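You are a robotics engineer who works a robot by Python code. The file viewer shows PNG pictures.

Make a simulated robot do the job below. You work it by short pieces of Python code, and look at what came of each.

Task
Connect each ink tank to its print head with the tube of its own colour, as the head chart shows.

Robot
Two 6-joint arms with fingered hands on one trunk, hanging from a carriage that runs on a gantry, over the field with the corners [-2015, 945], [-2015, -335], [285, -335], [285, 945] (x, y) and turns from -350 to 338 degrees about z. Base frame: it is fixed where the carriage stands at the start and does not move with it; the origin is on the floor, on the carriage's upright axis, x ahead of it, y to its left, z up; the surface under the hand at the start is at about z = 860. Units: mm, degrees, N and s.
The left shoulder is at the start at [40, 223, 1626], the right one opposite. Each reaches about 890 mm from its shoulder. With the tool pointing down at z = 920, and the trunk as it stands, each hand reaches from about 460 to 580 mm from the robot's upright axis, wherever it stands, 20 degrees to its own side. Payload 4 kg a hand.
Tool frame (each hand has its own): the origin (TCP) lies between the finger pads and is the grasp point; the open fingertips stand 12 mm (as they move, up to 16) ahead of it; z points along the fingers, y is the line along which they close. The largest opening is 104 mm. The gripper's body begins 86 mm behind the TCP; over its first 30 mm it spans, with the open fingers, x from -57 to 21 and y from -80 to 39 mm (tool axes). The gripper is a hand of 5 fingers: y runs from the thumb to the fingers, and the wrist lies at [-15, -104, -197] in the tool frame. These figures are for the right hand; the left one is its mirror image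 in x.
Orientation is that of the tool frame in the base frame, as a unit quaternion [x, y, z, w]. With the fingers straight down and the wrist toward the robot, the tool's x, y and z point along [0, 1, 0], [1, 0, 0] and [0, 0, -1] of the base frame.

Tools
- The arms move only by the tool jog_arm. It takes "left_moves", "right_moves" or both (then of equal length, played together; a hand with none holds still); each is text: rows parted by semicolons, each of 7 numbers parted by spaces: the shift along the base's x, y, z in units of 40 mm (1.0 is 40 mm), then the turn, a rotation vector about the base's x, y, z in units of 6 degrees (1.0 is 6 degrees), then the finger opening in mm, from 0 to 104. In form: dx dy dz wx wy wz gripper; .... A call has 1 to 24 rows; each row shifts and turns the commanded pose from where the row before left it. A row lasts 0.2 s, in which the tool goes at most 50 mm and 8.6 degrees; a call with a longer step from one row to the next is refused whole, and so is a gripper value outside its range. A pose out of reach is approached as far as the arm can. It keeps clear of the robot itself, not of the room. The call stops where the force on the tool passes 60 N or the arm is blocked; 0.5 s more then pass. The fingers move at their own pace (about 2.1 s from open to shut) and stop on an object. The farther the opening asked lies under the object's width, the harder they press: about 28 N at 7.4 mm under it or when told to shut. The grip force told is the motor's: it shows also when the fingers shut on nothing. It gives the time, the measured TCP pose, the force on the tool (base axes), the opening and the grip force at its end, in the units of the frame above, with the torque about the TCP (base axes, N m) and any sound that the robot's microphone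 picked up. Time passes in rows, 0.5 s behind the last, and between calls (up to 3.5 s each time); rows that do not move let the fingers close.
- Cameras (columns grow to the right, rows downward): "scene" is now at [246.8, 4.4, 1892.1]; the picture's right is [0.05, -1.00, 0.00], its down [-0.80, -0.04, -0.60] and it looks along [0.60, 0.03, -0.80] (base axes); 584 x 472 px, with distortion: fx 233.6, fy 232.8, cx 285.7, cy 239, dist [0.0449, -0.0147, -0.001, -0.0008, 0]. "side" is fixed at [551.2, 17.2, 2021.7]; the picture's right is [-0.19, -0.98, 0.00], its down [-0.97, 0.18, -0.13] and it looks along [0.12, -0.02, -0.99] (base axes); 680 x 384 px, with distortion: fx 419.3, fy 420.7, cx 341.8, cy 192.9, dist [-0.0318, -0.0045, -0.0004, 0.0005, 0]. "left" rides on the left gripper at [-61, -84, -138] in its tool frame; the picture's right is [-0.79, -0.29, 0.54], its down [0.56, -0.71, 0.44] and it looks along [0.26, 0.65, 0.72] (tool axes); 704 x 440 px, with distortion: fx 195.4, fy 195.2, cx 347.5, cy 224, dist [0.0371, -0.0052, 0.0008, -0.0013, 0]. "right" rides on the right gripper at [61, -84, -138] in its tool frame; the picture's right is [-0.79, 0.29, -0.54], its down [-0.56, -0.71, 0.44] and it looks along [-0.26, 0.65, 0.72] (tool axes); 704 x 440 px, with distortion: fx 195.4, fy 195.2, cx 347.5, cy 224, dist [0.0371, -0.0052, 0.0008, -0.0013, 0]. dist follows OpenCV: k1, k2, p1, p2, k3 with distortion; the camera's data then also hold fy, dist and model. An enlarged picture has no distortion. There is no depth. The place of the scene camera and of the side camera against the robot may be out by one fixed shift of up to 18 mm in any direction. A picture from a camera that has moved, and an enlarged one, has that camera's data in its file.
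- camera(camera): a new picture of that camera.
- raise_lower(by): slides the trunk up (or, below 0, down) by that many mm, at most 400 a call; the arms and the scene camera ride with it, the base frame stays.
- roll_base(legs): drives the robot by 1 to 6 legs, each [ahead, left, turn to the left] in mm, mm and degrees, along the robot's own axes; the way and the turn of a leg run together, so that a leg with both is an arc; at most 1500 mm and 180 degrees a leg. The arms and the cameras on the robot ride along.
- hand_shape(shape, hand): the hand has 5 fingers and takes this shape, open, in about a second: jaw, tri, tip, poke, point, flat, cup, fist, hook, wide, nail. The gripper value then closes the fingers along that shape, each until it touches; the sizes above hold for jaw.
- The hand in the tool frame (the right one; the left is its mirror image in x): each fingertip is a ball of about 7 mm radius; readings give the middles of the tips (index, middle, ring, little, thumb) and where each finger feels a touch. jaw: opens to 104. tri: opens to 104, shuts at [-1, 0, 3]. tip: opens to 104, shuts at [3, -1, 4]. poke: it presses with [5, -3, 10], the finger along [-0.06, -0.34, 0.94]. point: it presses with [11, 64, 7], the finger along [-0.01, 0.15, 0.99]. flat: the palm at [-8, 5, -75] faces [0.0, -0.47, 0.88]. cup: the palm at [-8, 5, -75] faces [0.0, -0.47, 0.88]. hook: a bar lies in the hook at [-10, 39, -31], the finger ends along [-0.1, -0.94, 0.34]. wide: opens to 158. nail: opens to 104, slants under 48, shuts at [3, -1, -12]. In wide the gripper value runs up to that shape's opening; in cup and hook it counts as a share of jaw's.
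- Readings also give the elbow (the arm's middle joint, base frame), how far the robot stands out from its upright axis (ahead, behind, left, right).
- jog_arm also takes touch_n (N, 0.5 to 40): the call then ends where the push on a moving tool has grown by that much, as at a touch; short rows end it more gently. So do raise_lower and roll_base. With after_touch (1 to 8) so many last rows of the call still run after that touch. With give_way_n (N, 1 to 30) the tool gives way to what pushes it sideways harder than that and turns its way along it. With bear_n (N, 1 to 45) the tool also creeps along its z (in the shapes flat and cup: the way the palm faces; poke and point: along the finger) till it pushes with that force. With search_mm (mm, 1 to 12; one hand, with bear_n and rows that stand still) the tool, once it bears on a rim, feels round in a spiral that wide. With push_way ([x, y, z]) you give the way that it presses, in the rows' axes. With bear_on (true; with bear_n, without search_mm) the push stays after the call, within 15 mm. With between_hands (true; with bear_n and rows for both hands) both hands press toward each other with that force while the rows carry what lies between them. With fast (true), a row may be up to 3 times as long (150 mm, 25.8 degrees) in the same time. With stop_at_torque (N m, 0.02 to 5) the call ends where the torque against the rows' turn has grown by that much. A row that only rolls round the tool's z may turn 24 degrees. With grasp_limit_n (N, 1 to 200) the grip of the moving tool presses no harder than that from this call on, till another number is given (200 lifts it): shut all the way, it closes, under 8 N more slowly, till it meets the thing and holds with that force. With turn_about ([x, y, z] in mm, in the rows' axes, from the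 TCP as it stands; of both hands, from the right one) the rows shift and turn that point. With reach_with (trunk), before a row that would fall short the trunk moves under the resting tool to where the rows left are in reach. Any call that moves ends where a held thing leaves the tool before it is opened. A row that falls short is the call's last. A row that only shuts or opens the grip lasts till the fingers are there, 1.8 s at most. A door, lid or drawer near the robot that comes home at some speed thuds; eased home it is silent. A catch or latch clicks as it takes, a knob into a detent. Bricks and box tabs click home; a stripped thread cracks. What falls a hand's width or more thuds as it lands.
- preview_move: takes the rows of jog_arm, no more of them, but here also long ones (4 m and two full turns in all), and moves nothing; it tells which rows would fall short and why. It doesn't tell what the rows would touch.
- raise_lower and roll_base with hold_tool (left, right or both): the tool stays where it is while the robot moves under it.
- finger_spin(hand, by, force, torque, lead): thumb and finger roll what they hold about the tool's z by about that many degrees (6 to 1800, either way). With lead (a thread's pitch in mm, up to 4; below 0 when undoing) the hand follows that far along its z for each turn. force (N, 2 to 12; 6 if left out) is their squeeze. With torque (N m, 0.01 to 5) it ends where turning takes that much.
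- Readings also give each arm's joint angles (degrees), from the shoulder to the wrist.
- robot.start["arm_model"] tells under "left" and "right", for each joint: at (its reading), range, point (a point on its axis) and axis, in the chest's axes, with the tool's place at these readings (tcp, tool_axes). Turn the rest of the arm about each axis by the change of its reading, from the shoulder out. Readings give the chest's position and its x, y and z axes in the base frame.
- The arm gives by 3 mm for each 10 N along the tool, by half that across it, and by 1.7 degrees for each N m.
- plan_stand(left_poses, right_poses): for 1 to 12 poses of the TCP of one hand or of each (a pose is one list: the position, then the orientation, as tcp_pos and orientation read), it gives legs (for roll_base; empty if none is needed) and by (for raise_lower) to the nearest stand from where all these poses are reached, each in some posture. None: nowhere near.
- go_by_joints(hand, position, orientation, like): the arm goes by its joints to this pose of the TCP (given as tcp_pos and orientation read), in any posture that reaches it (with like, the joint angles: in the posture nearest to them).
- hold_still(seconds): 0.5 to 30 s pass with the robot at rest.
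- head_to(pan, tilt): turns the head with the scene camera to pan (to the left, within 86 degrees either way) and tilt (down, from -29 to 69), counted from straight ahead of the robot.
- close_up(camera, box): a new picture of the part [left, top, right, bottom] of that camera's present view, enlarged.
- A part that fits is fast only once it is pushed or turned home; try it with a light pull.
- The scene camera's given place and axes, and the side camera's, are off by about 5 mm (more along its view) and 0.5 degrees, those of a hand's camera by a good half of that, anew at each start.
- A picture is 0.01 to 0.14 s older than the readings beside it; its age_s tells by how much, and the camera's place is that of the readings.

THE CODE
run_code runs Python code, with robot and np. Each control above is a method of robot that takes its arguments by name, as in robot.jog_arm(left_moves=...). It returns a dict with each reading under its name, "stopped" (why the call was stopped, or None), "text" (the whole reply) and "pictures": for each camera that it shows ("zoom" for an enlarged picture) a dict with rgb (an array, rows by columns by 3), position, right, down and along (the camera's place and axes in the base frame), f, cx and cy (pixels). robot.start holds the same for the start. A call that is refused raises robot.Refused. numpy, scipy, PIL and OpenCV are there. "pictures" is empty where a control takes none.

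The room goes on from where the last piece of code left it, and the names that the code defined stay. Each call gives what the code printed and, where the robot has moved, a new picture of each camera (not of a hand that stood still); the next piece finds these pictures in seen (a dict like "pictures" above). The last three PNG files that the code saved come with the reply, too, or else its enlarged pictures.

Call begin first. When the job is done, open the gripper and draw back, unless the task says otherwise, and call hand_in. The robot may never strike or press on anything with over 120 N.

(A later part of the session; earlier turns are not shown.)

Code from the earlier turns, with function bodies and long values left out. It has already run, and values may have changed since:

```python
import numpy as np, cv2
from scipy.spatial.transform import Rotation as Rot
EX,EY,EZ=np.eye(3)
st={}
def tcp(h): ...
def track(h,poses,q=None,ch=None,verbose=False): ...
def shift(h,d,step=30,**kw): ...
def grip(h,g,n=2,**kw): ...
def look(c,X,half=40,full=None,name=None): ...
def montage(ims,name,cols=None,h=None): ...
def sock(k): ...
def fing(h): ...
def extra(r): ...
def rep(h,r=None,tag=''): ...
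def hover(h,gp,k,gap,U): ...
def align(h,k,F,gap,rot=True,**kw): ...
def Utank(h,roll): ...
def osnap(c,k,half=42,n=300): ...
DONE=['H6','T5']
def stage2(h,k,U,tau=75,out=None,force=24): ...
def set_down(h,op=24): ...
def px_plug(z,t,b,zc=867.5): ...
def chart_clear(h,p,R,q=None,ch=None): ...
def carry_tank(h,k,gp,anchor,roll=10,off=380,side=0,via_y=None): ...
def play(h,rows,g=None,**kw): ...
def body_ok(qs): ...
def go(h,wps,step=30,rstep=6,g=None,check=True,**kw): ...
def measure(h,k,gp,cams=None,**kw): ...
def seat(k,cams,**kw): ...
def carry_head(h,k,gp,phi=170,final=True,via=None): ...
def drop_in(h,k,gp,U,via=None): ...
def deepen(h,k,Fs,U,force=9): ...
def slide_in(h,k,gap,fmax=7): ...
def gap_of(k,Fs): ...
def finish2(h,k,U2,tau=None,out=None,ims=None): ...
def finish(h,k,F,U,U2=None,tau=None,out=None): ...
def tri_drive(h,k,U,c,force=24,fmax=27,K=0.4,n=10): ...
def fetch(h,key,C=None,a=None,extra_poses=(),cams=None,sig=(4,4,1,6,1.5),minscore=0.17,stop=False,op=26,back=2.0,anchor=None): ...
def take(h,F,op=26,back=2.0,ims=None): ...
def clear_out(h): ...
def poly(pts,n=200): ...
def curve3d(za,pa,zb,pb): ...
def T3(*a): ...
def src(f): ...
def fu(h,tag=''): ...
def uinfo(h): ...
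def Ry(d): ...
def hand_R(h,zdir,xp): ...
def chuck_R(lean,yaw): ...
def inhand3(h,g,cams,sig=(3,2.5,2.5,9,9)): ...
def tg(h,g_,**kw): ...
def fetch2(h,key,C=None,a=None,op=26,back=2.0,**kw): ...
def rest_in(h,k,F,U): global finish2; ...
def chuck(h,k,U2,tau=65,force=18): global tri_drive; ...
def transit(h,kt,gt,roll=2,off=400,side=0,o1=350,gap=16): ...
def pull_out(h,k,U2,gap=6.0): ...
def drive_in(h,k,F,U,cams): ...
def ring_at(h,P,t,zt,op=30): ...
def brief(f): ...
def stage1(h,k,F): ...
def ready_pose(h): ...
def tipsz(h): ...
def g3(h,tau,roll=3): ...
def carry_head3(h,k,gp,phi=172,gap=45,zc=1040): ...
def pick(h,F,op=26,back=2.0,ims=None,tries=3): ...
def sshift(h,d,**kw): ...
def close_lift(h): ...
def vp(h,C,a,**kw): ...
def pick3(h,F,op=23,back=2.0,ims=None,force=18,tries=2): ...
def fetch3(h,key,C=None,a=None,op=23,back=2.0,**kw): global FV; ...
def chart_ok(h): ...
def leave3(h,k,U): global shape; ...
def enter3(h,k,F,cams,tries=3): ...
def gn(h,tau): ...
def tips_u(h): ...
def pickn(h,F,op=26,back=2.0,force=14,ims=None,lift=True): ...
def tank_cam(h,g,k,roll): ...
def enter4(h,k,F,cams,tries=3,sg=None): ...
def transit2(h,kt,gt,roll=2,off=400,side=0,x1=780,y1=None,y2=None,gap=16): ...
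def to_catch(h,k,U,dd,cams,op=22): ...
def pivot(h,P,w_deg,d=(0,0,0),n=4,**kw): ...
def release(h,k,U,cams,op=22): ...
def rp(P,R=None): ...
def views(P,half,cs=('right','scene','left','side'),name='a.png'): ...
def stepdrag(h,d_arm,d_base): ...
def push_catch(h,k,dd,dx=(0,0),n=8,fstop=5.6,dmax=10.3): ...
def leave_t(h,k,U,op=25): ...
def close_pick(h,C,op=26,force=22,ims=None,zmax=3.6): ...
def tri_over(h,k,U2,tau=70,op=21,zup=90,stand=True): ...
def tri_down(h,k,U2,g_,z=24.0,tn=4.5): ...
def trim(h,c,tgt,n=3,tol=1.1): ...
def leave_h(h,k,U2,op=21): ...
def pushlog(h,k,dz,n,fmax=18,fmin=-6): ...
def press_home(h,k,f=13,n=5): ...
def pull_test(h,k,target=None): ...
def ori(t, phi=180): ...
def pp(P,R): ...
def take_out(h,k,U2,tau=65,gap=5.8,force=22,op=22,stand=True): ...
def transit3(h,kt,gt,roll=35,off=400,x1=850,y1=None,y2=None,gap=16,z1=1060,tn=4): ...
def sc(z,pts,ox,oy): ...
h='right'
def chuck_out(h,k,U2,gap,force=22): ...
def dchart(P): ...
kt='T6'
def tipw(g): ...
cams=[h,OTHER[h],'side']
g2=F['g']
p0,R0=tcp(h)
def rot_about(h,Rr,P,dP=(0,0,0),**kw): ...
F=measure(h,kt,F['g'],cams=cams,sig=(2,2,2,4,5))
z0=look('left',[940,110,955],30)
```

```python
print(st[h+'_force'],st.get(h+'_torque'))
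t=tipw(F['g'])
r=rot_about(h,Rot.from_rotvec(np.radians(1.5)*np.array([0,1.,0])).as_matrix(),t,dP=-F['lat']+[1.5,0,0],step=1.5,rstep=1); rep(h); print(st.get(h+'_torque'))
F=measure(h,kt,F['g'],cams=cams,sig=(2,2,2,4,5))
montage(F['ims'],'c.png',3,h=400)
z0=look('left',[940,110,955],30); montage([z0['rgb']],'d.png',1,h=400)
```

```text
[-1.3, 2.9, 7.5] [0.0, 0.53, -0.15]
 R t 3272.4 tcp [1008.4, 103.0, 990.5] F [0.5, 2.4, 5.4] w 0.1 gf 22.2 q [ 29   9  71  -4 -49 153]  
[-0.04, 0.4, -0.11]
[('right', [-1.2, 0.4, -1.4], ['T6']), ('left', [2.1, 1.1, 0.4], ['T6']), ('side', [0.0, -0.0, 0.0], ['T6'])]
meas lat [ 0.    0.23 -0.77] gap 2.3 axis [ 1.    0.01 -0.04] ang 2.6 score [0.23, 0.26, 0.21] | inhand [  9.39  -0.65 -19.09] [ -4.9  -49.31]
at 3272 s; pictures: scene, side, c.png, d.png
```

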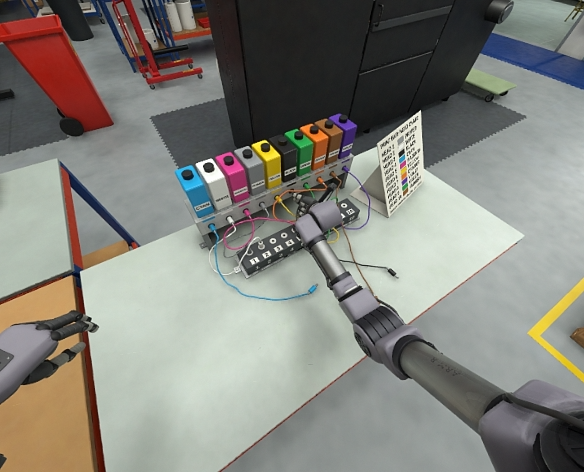

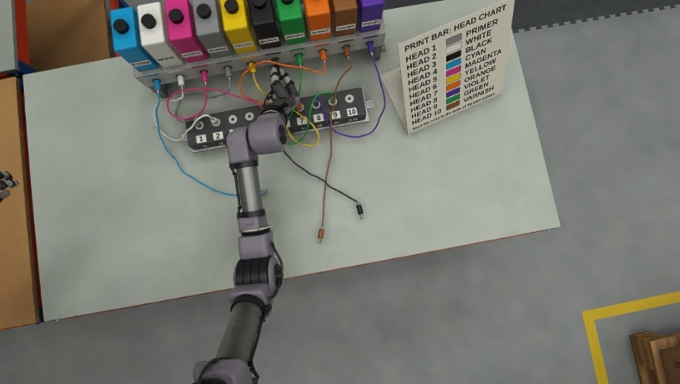

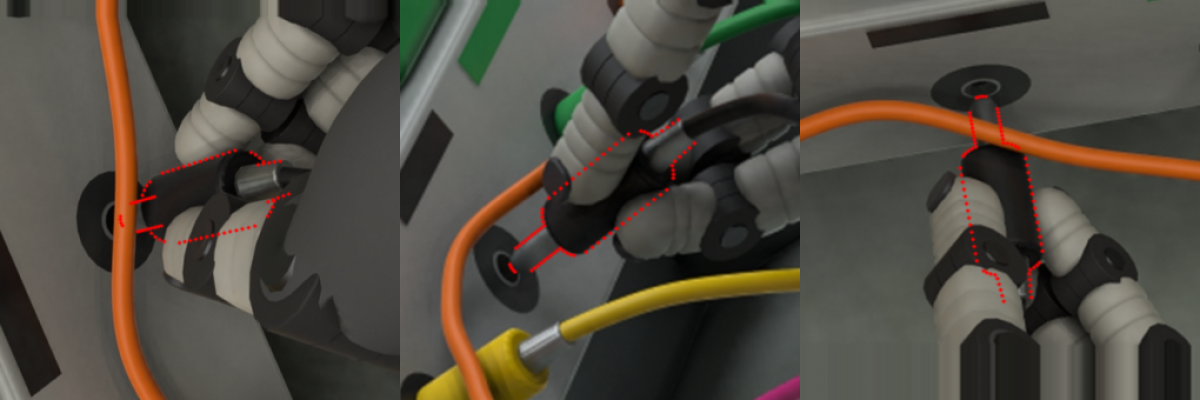

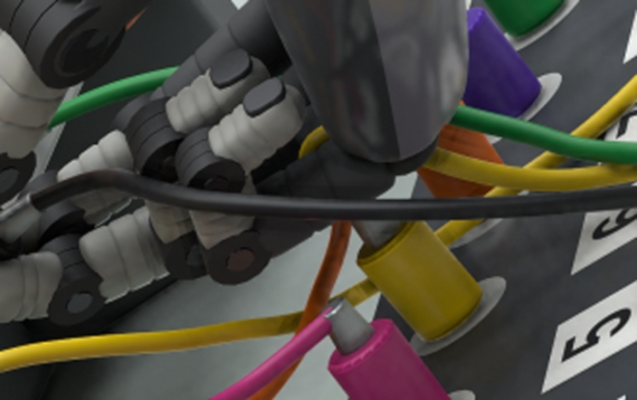

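```python
p0=tcp(h)[0]; gap0=F['gap']; t0=tipw(F['g'])
shift(h,[0.8,-0.2,0.7],step=1)
for i in range(5):
    shift(h,[1.5,0,0],step=0.75); t=tipw(F['g']); f=np.array(st[h+'_force'])
    print('d %.1f'%((t-t0)[0]-gap0),(t-t0+F['lat']).round(1)[1:],f,st[h+'_torque'],st[h+'_grip_force'])
    if -f[0]>5: break
F=measure(h,kt,F['g'],cams=cams,sig=(2,2,2,4,5))
montage(F['ims'],'c.png',3,h=400)
```

```text
d -3.4 [0.4 0. ] [-1.1  0.9  5.4] [-0.08, 0.38, -0.1] 21.9
d -1.5 [ 1.  -0.6] [-0.2  2.   5.2] [-0.05, 0.39, -0.05] 21.8
d 0.7 [-0.7 -1.1] [-0.1  0.7  4.5] [-0.03, 0.33, -0.03] 22.0
d 2.7 [1.5 0.8] [-3.1  0.5  5.3] [-0.06, 0.23, 0.02] 22.3
d 3.0 [0.2 0.1] [-3.2  1.2  4.4] [-0.04, 0.25, 0.04] 22.2
[('right', [-1.2, -0.2, -1.5], ['T6']), ('left', [1.0, 0.4, 0.7], ['T6']), ('side', [0.0, 0.0, 0.0], ['T6'])]
meas lat [0.   0.04 0.06] gap -3.4 axis [ 1.    0.02 -0.02] ang 1.8 score [0.22, 0.23, 0.19] | inhand [  9.23  -0.75 -19.77] [ -4.05 -48.81]
at 3276 s; pictures: scene, right, side, c.png
```

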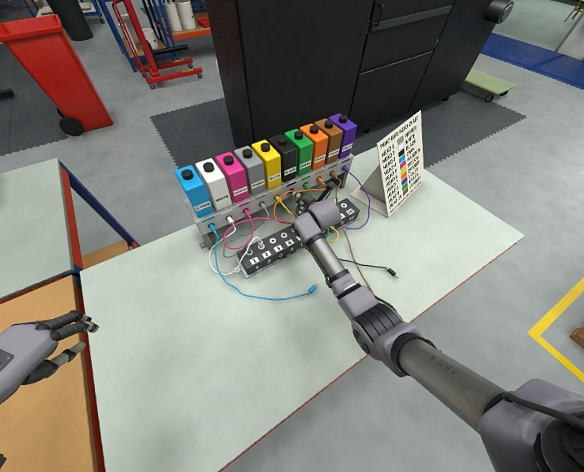

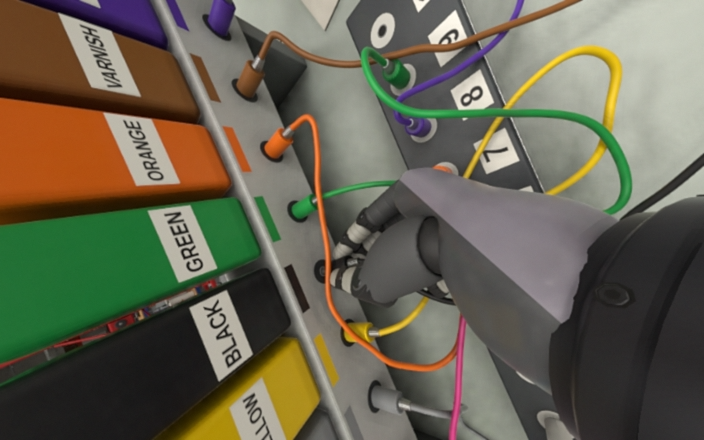

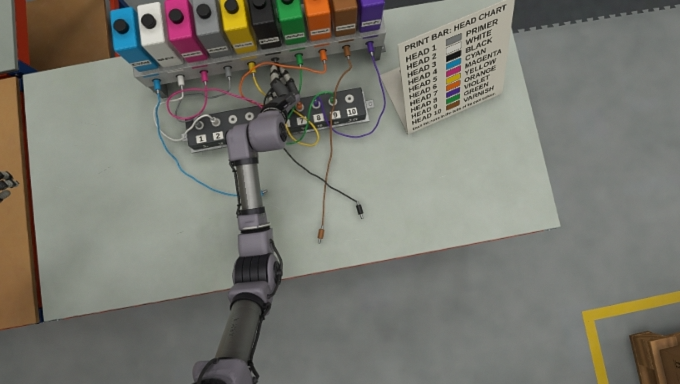

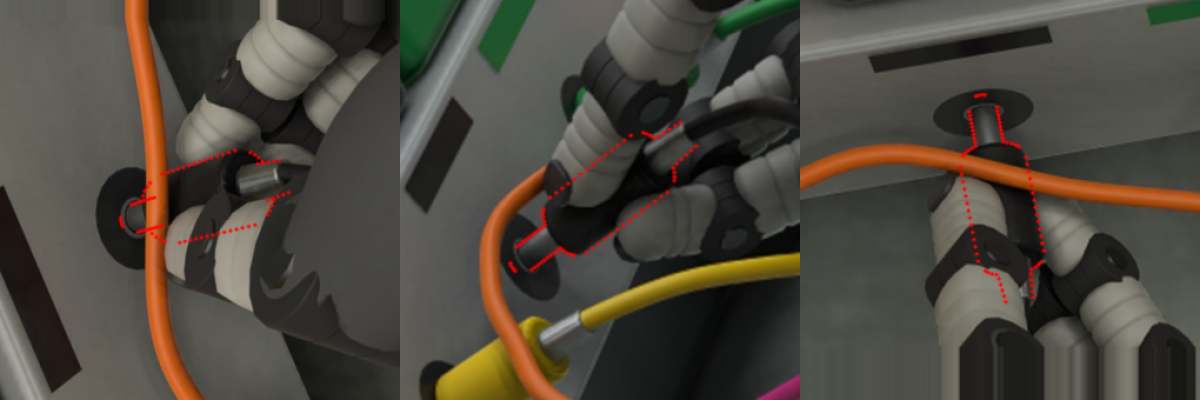

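```python
tg(h,0,grasp_limit_n=24)
t0=tipw(F['g']); gap0=F['gap']; snapped=False
for i in range(10):
    fa=-st[h+'_force'][0]
    r=shift(h,[3.0 if fa<12 else 2.0,0,0],step=1.5); t=tipw(F['g']); f=np.array(st[h+'_force'])
    print('d %.1f'%((t-t0)[0]-gap0),(t-t0).round(1)[1:],f,st[h+'_torque'],st[h+'_grip_force'],extra(r))
    if 'snap' in r['text']: snapped=True; break
    if -f[0]>24 or np.linalg.norm(f[1:])>12: break
print(snapped); fing(h)
montage([osnap('left',kt),osnap('side',kt),osnap(h,kt),look('left',[940,110,955],30)['rgb']],'c.png',2,h=330)
```

```text
d 5.2 [-0.2 -0.8] [-7.9  2.6  4.9] [-0.09, 0.29, 0.05] 24.2 []
d 7.9 [ 0.1 -1. ] [-7.3  0.6  5.1] [-0.03, 0.25, 0.04] 24.0 []
d 7.3 [-0.2 -1.6] [-12.1   0.9   5.9] [-0.04, 0.22, 0.08] 23.9 []
d 8.0 [-1.2 -2.7] [-15.5   3.2   8.2] [-0.05, 0.25, 0.07] 24.4 []
d 8.4 [-1.3 -2.8] [-18.7   3.5   9.5] [-0.03, 0.21, 0.05] 24.3 []
d 10.0 [-0.5 -3.8] [-22.7   2.8   9.1] [0.02, 0.21, 0.05] 24.6 []
d 10.3 [-0.7 -4.3] [-24.8   3.3  10.3] [0.03, 0.26, 0.05] 24.0 []
False
  w 0.1 gf 24.0 idx [6.2, 8.9, 5.4] thumb [-1.5, -12.6, 2.1] touch [[3.7, 6.2, 4.9], [-0.7, -8.6, 4.1]] [[-6.3, 3.2, 2.9]]
at 3281 s; pictures: scene, right, side, c.png
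```

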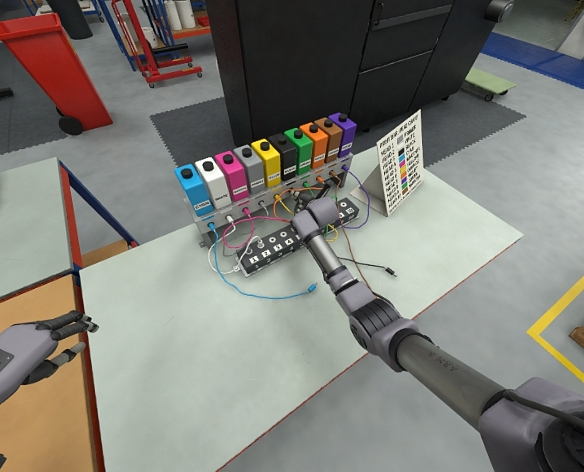

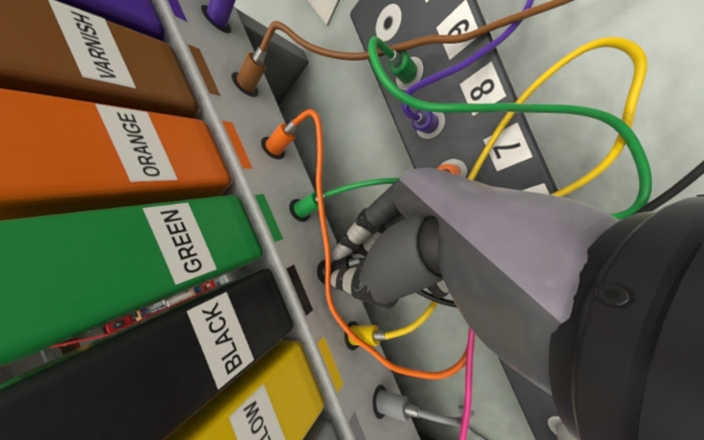

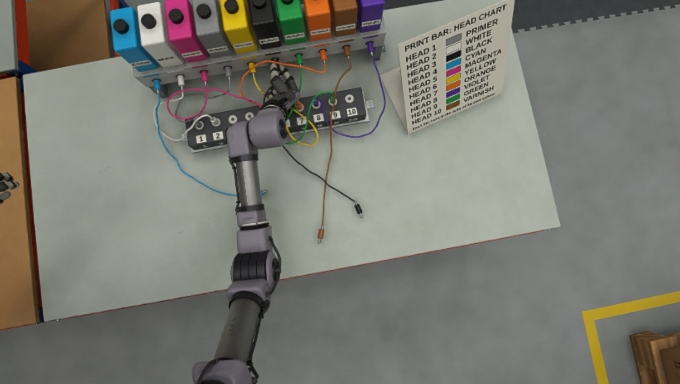

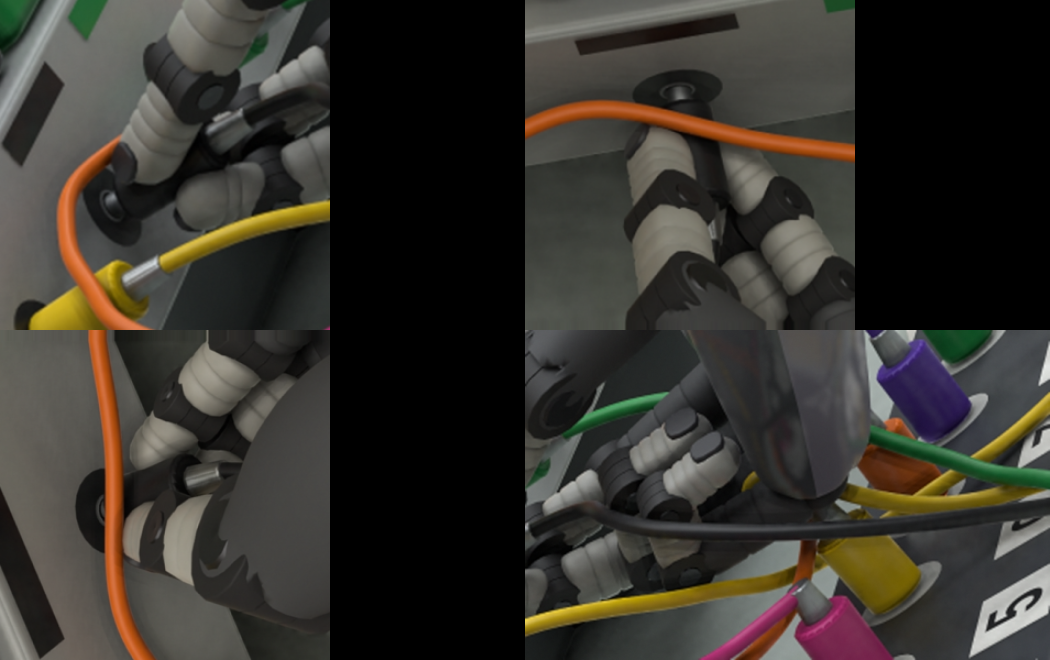

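```python
for i in range(3):
    r=shift(h,[0,0.5,1.5],step=0.8); t=tipw(F['g']); f=np.array(st[h+'_force'])
    print('d %.1f'%((t-t0)[0]-gap0),(t-t0).round(1)[1:],f,st[h+'_torque'],st[h+'_grip_force'],extra(r))
    if 'snap' in r['text']: snapped=True; break
    if f[2]<4.5: break
print(snapped); fing(h)
montage([osnap('left',kt),osnap('side',kt),osnap(h,kt),look('left',[940,110,955],30)['rgb']],'c.png',2,h=330)
```

```text
d 9.7 [-1.  -2.3] [-23.    3.    7.5] [-0.01, 0.19, 0.07] 24.0 []
d 10.1 [-0.8 -1.8] [-19.5   1.2   3.9] [0.02, 0.15, -0.01] 23.8 []
False
  w 0.1 gf 23.8 idx [6.2, 8.9, 5.4] thumb [-1.5, -12.6, 2.1] touch [[3.9, 6.3, 4.3], [-1.3, -8.5, 3.4]] [[-6.0, 3.2, 3.0]]
at 3282 s; pictures: scene, side, c.png
```

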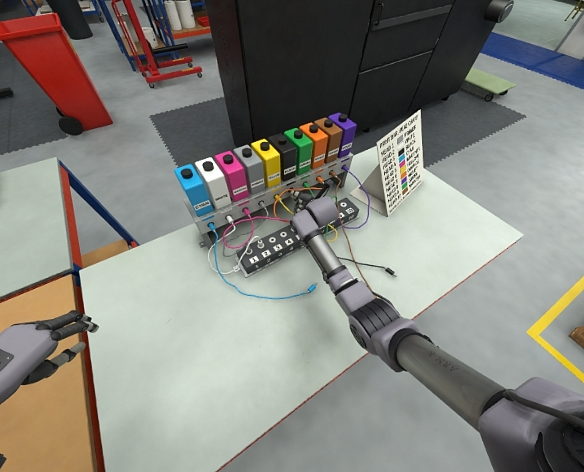

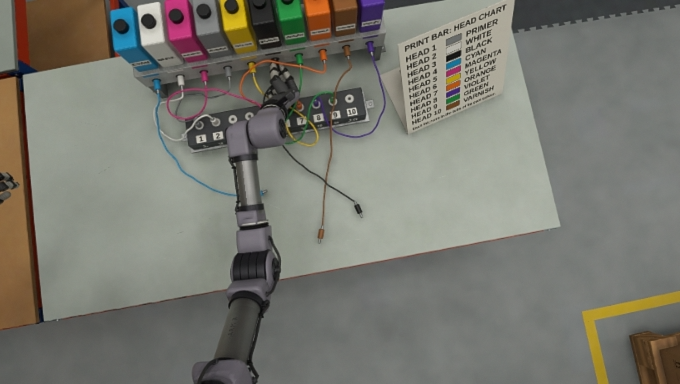

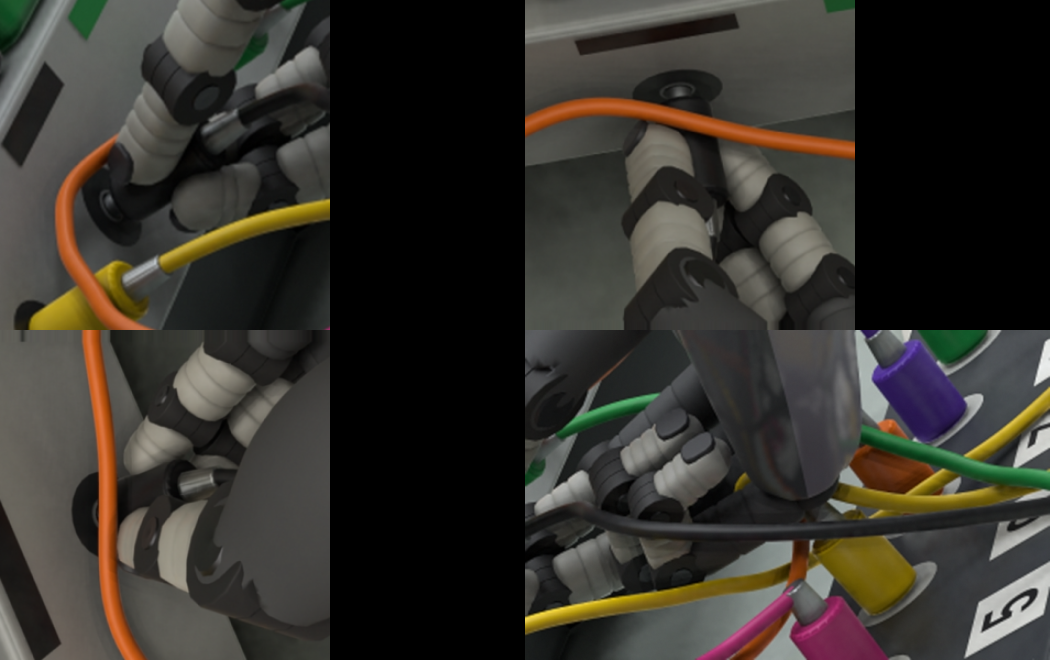

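```python
for i in range(6):
    f=np.array(st[h+'_force'])
    dz=np.clip(0.4*(f[2]-3.0),-1,1.5)+0.5; dy=np.clip(0.4*(f[1]-0.8),-1,1)
    r=shift(h,[1.5,dy,dz],step=1.0); t=tipw(F['g']); f=np.array(st[h+'_force'])
    print('d %.1f'%((t-t0)[0]-gap0),(t-t0).round(1)[1:],f,st[h+'_torque'],st[h+'_grip_force'],extra(r))
    if 'snap' in r['text']: snapped=True; break
    if -f[0]>26: break
print(snapped); fing(h)
montage([osnap('left',kt),osnap('side',kt),osnap(h,kt),look('left',[940,110,955],30)['rgb']],'c.png',2,h=330)
```

```text
d 14.6 [-0.6 -2.2] [-15.3  -0.5   1.1] [-0.01, 0.13, 0.0] 24.2 ['heard: snap']
True
  w 0.1 gf 24.2 idx [6.2, 8.9, 5.4] thumb [-1.5, -12.6, 2.1] touch [[3.8, 5.6, 4.4], [-1.7, -7.2, 2.9]] [[-6.1, 3.0, 2.7]]
at 3284 s; pictures: scene, right, side, c.png
```

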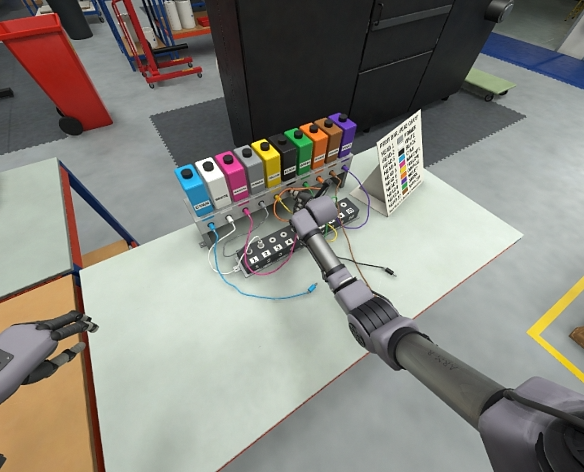

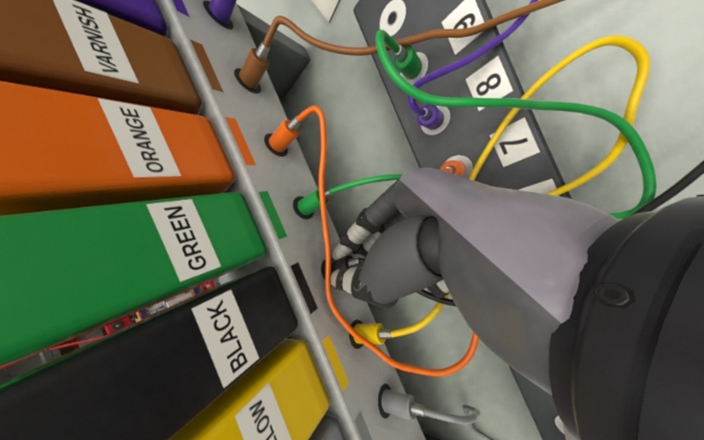

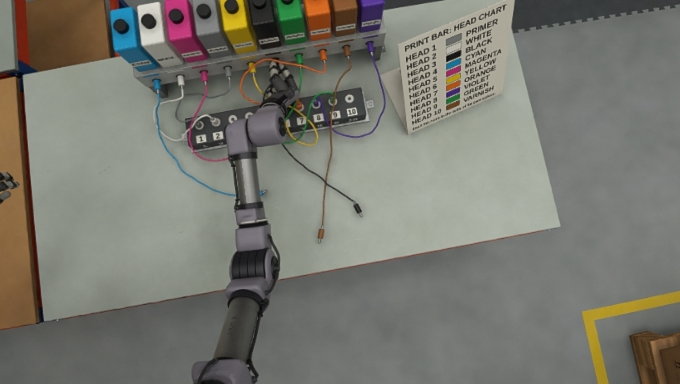

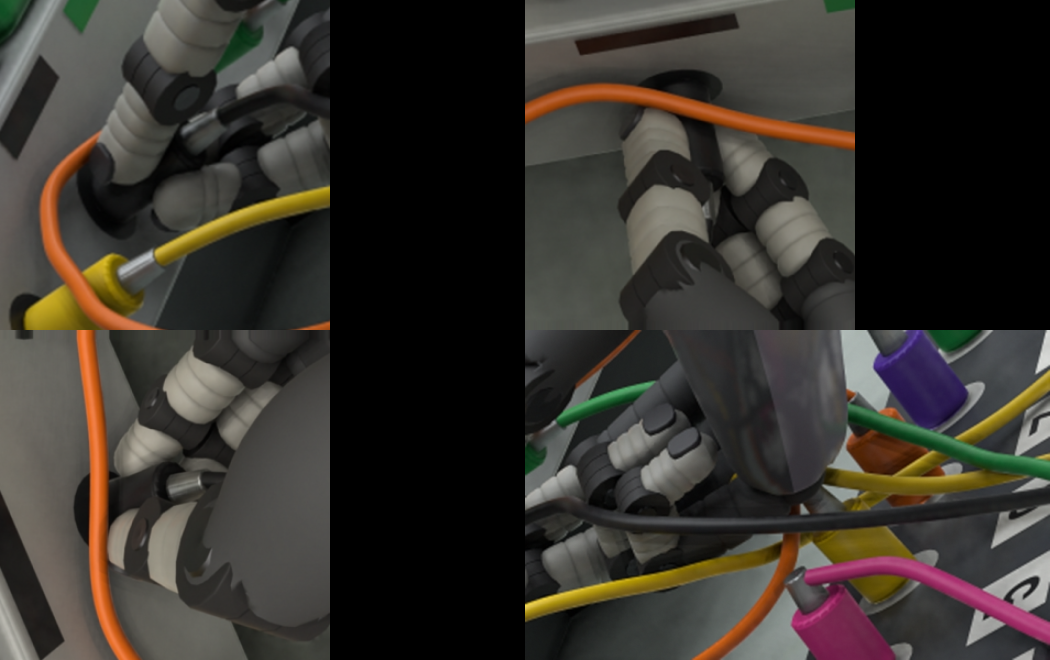

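```python
DONE.append('T6')
shift(h,[-3.5,0,-1],step=1.5); rep(h)
grip(h,25,3); rep(h,tag='open')
U=Utank(h,58)
for d,stp in ((-EX*8+U*6+[0,0,2],2),(-EX*8+U*12+[0,0,4],2)):
    r=shift(h,d,step=stp,touch_n=3.5); rep(h); print(st[h+'_torque'])
    if r['stopped']: print('STOPPED'); break
montage([osnap('left',kt),osnap('side',kt),look('left',[940,110,955],40)['rgb'],look('left',sock('H5')+[0,0,30],18)['rgb']],'c.png',2,h=330)
```

```text
R t 3284.5 tcp [1024.7, 102.4, 989.4] F [-11.1, 0.1, 1.3] w 0.1 gf 24.2 q [ 32   8  65  -4 -47 153]  
open R t 3287.1 tcp [1022.4, 104.1, 990.4] F [-2.8, 3.2, 2.9] w 22.4 gf 0.2 q [ 32   8  66  -4 -48 152]  
 R t 3288.4 tcp [1023.7, 102.1, 990.3] F [-2.3, 2.1, 1.5] w 15.8 gf 0.5 q [ 32   8  66  -4 -48 153] touch row 3  
[-0.02, 0.18, -0.04]
STOPPED
at 3288 s; pictures: scene, right, side, c.png
```

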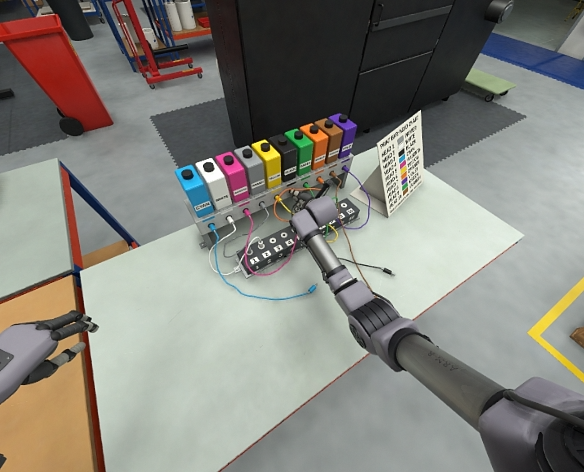

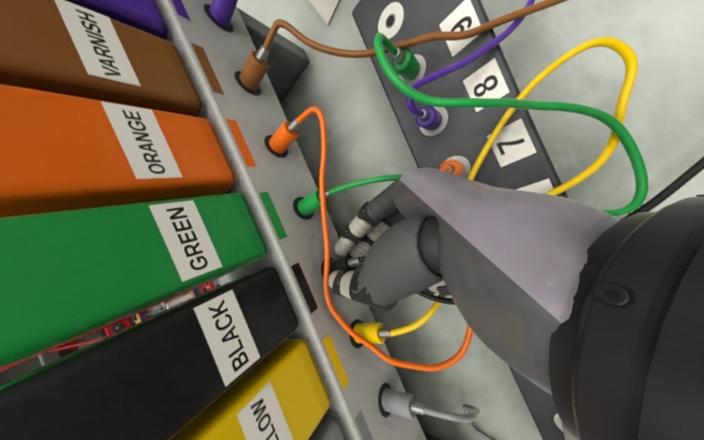

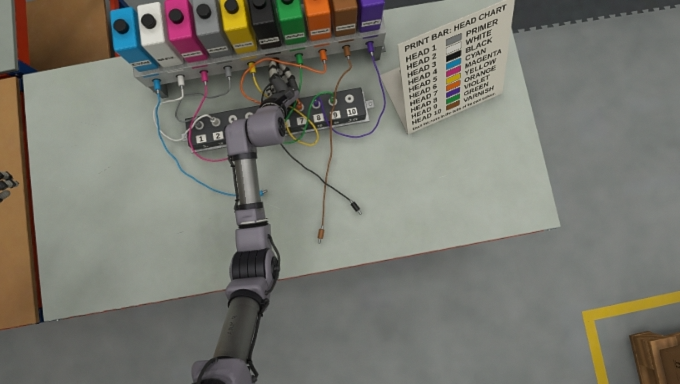

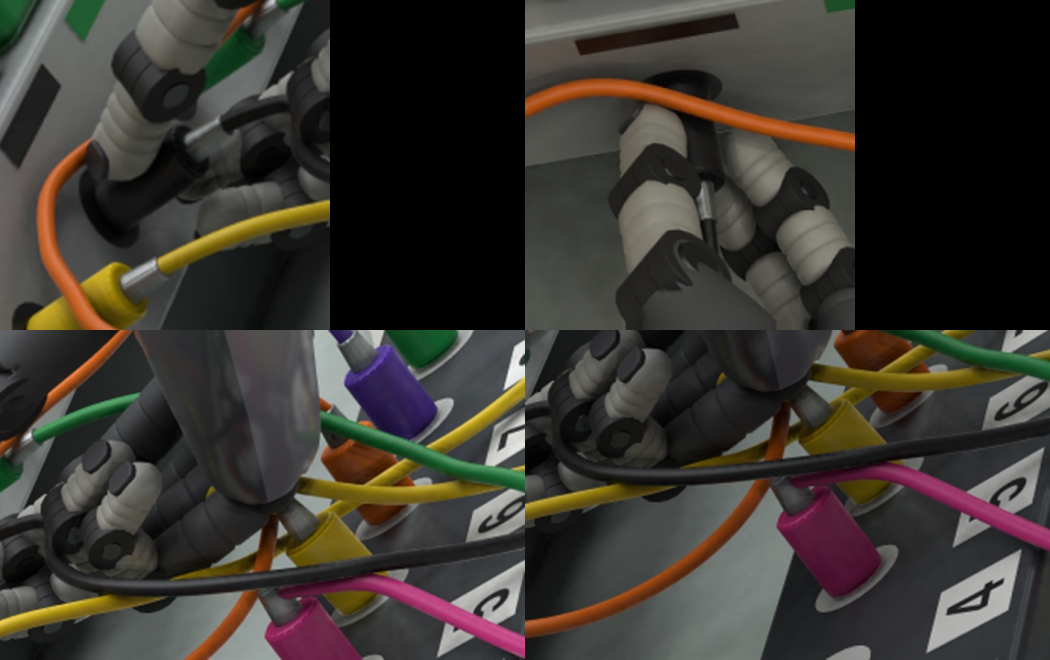

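```python
fing(h); grip(h,25,3); fing(h)
for i in range(5):
    d=-EX*3+U*2+[0,0,0.7] if i<2 else -EX*3+U*4+[0,0,1.5]
    r=shift(h,d,step=1.5); rep(h); print(st[h+'_torque'])
    f=np.array(st[h+'_force'])
    if np.linalg.norm(f)>6.5: break
fing(h)
montage([osnap('left',kt),osnap('side',kt),look('left',[940,110,955],40)['rgb'],look('scene',[980,110,975],50)['rgb']],'c.png',2,h=330)
```

```text
w 15.8 gf 0.5 idx [6.6, 16.2, 3.0] thumb [-0.1, -13.9, 3.1] touch None 
  w 15.3 gf 0.6 idx [7.0, 15.1, 3.6] thumb [-0.1, -13.9, 3.1] touch [None, [0.6, -5.5, 4.0]] []
 R t 3290.1 tcp [1020.3, 101.8, 993.2] F [-0.7, 1.9, 1.2] w 15.2 gf 0.6 q [ 32   8  67  -4 -48 153]  
[0.02, 0.07, -0.08]
 R t 3291.4 tcp [1017.6, 100.5, 995.6] F [-1.7, 2.4, -1.0] w 17.9 gf 0.0 q [ 31   9  68  -4 -49 153]  
[0.02, 0.01, -0.16]
 R t 3292.8 tcp [1016.9, 95.5, 998.3] F [-0.9, 2.7, -2.6] w 23.9 gf 0.0 q [ 31   9  69  -3 -49 153]  
[0.08, -0.1, -0.18]
 R t 3293.8 tcp [1012.9, 92.6, 1001.9] F [0.5, 2.0, -0.4] w 23.1 gf 0.0 q [ 30  10  71  -2 -50 152]  
[0.06, -0.06, -0.13]
 R t 3295.1 tcp [1009.4, 88.6, 1006.4] F [-0.3, 0.6, -0.1] w 24.1 gf 0.0 q [ 30  10  72  -2 -51 152]  
[0.05, -0.02, -0.09]
  w 24.1 gf 0.0 idx [7.0, 18.6, 4.1] thumb [0.9, -20.1, 2.9] touch None
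at 3295 s; pictures: scene, right, side, c.png
```

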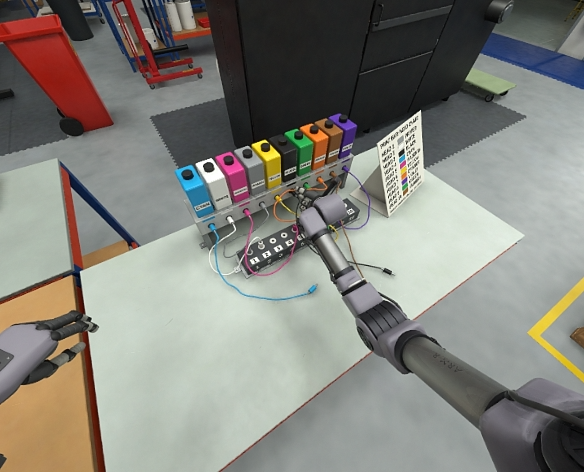

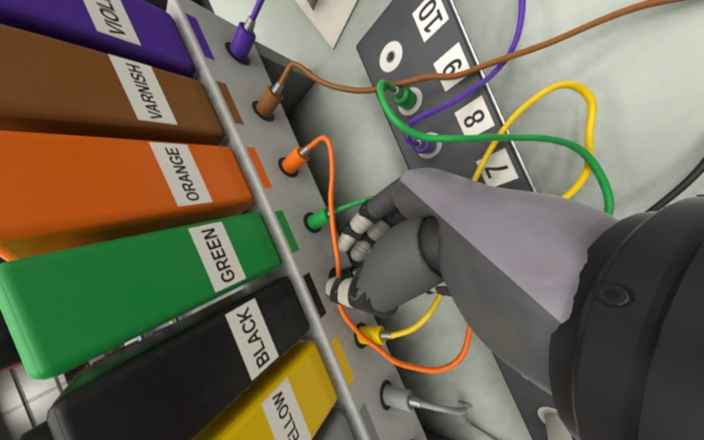

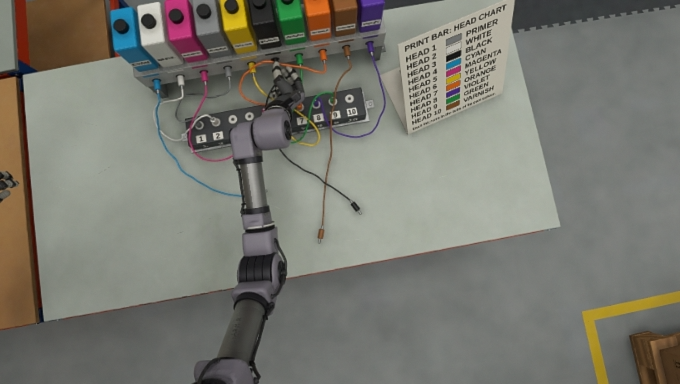

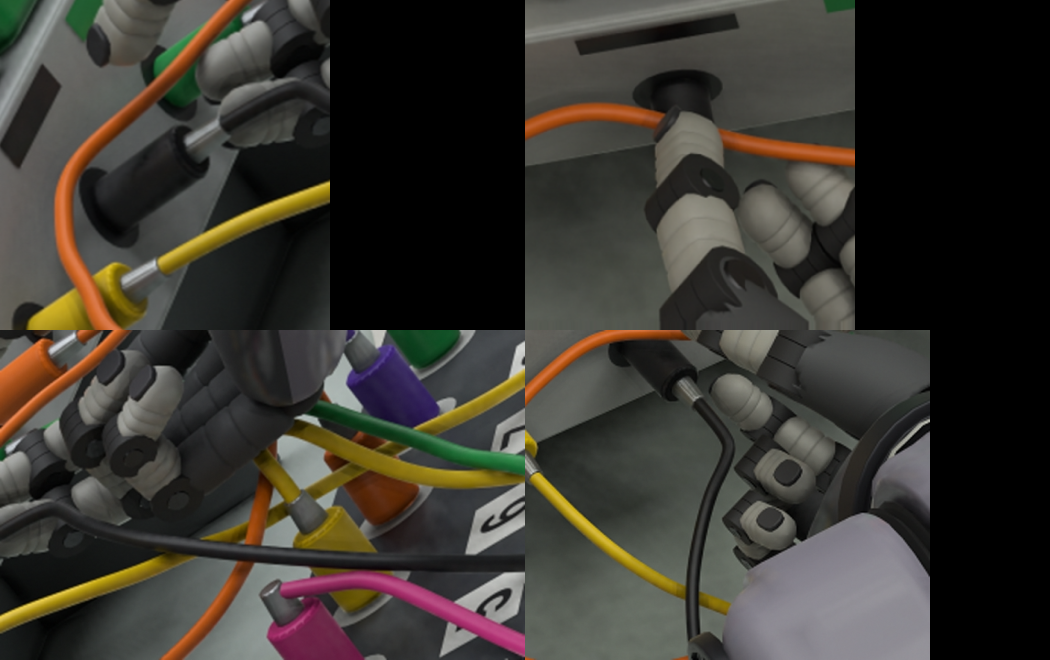

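```python
for d in ([-7,0,3],[-5,0,5],[-2,0,7],[-2,0,8],[-2,0,10],[-4,0,12]):
    r=shift(h,d,step=2.5); rep(h); print(st[h+'_torque'])
    f=np.array(st[h+'_force'])
    if np.linalg.norm(f)>4: break
montage([osnap('left',kt),look('side',[980,110,975],70)['rgb'],look('left',[940,110,965],50)['rgb'],look('scene',[980,110,975],60)['rgb']],'c.png',2,h=330)
```

```text
R t 3296.3 tcp [1002.7, 88.9, 1009.1] F [0.3, 0.6, 0.8] w 24.1 gf 0.1 q [ 29  11  75  -1 -53 152]  
[0.0, 0.02, -0.03]
 R t 3297.6 tcp [997.7, 88.0, 1015.8] F [0.5, 1.2, -0.4] w 24.1 gf 0.1 q [ 28  11  77  -1 -54 152]  
[0.05, 0.0, -0.01]
 R t 3298.5 tcp [995.4, 88.6, 1021.8] F [-0.1, 0.0, 0.6] w 24.1 gf 0.1 q [ 28  11  78  -1 -56 152]  
[-0.05, 0.02, -0.04]
 R t 3299.7 tcp [992.3, 89.4, 1029.6] F [-0.2, 0.4, -0.4] w 24.1 gf 0.0 q [ 28  12  80   0 -57 152]  
[0.0, 0.02, 0.01]
 R t 3301.1 tcp [990.9, 90.2, 1038.8] F [0.8, 0.6, -0.9] w 24.1 gf 0.1 q [ 28  12  82   0 -59 152]  
[0.02, -0.02, 0.01]
 R t 3302.7 tcp [985.9, 89.7, 1051.8] F [0.3, -0.8, -0.1] w 24.1 gf 0.0 q [ 27  12  84   0 -61 152]  
[0.02, 0.01, -0.02]
at 3303 s; pictures: scene, right, side, c.png
```

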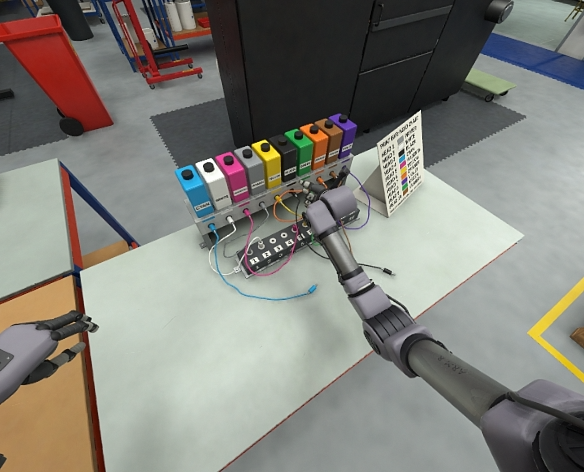

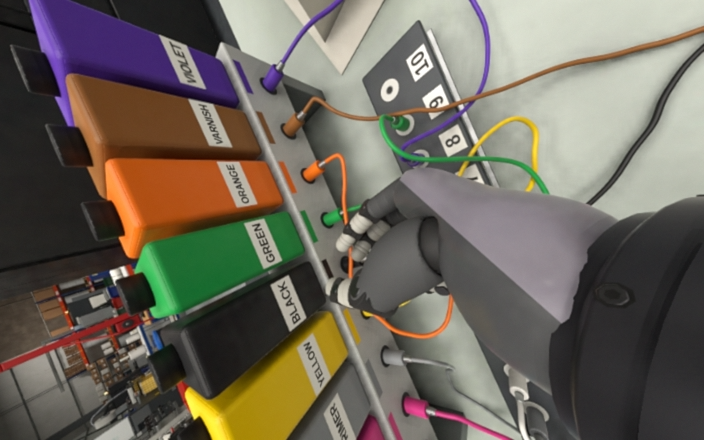

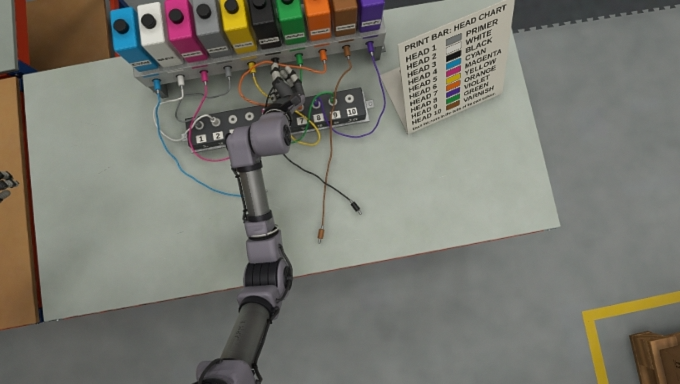

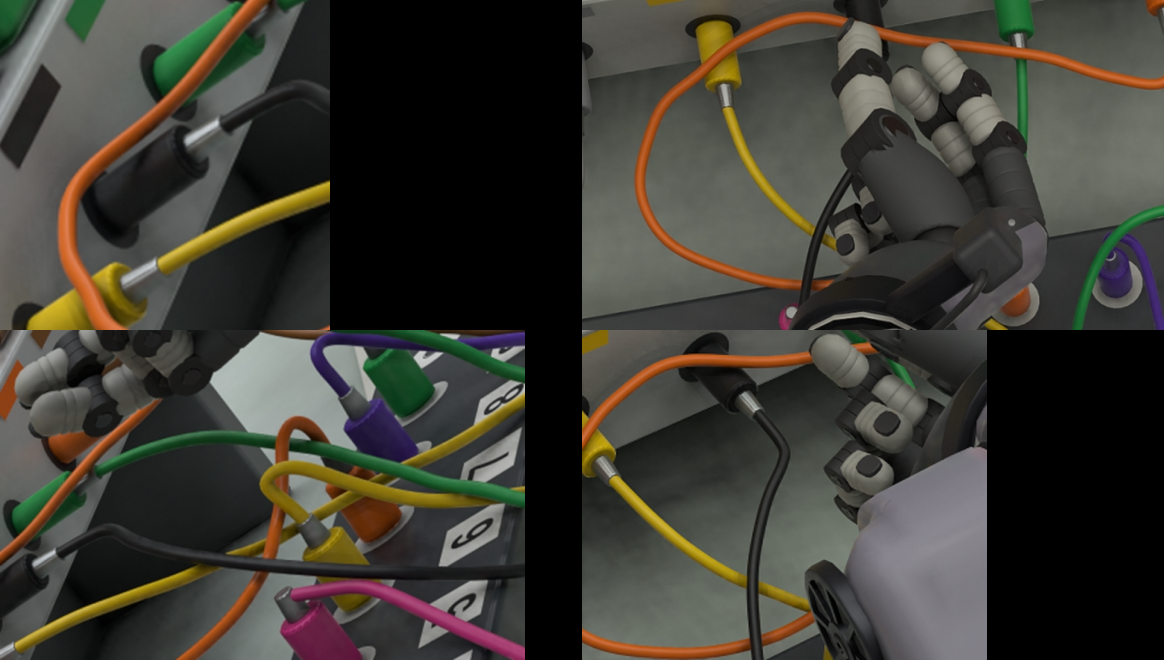

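```python
Fs=seat('T6',['left','scene']); Fs2=seat('H6',['left']);
clear_out(h); rep(h)
Fs3=seat('H5',['left','scene'])
zz=views(sock('H5')+[0,5,35],20,cs=('right','scene','left','side'),name='c.png')
zz=views([900,240,930],170,cs=('right','scene','left','side'),name='d.png')
```

```text
T6 shoulder gap -1.9 lat [ 0.   -0.27 -0.04] axis [1.   0.01 0.01] [0.23, 0.17]
H6 shoulder gap 0.3 lat [-0.13 -0.88  0.  ] axis [ 0.02 -0.08 -1.  ] [0.28]
obs R t 3307.7 tcp [791.3, 256.4, 1084.0] F [-0.3, 0.6, 0.7] w 24.2 gf 0.0 q [ 14  23 126  43 -89  50]  
 R t 3307.7 tcp [791.3, 256.4, 1084.0] F [-0.3, 0.6, 0.7] w 24.2 gf 0.0 q [ 14  23 126  43 -89  50]  
H5 shoulder gap 0.1 lat [-0.45  0.81  0.  ] axis [-0.01  0.05 -1.  ] [0.37, 0.04]
at 3308 s; pictures: scene, right, side, c.png, d.png
```

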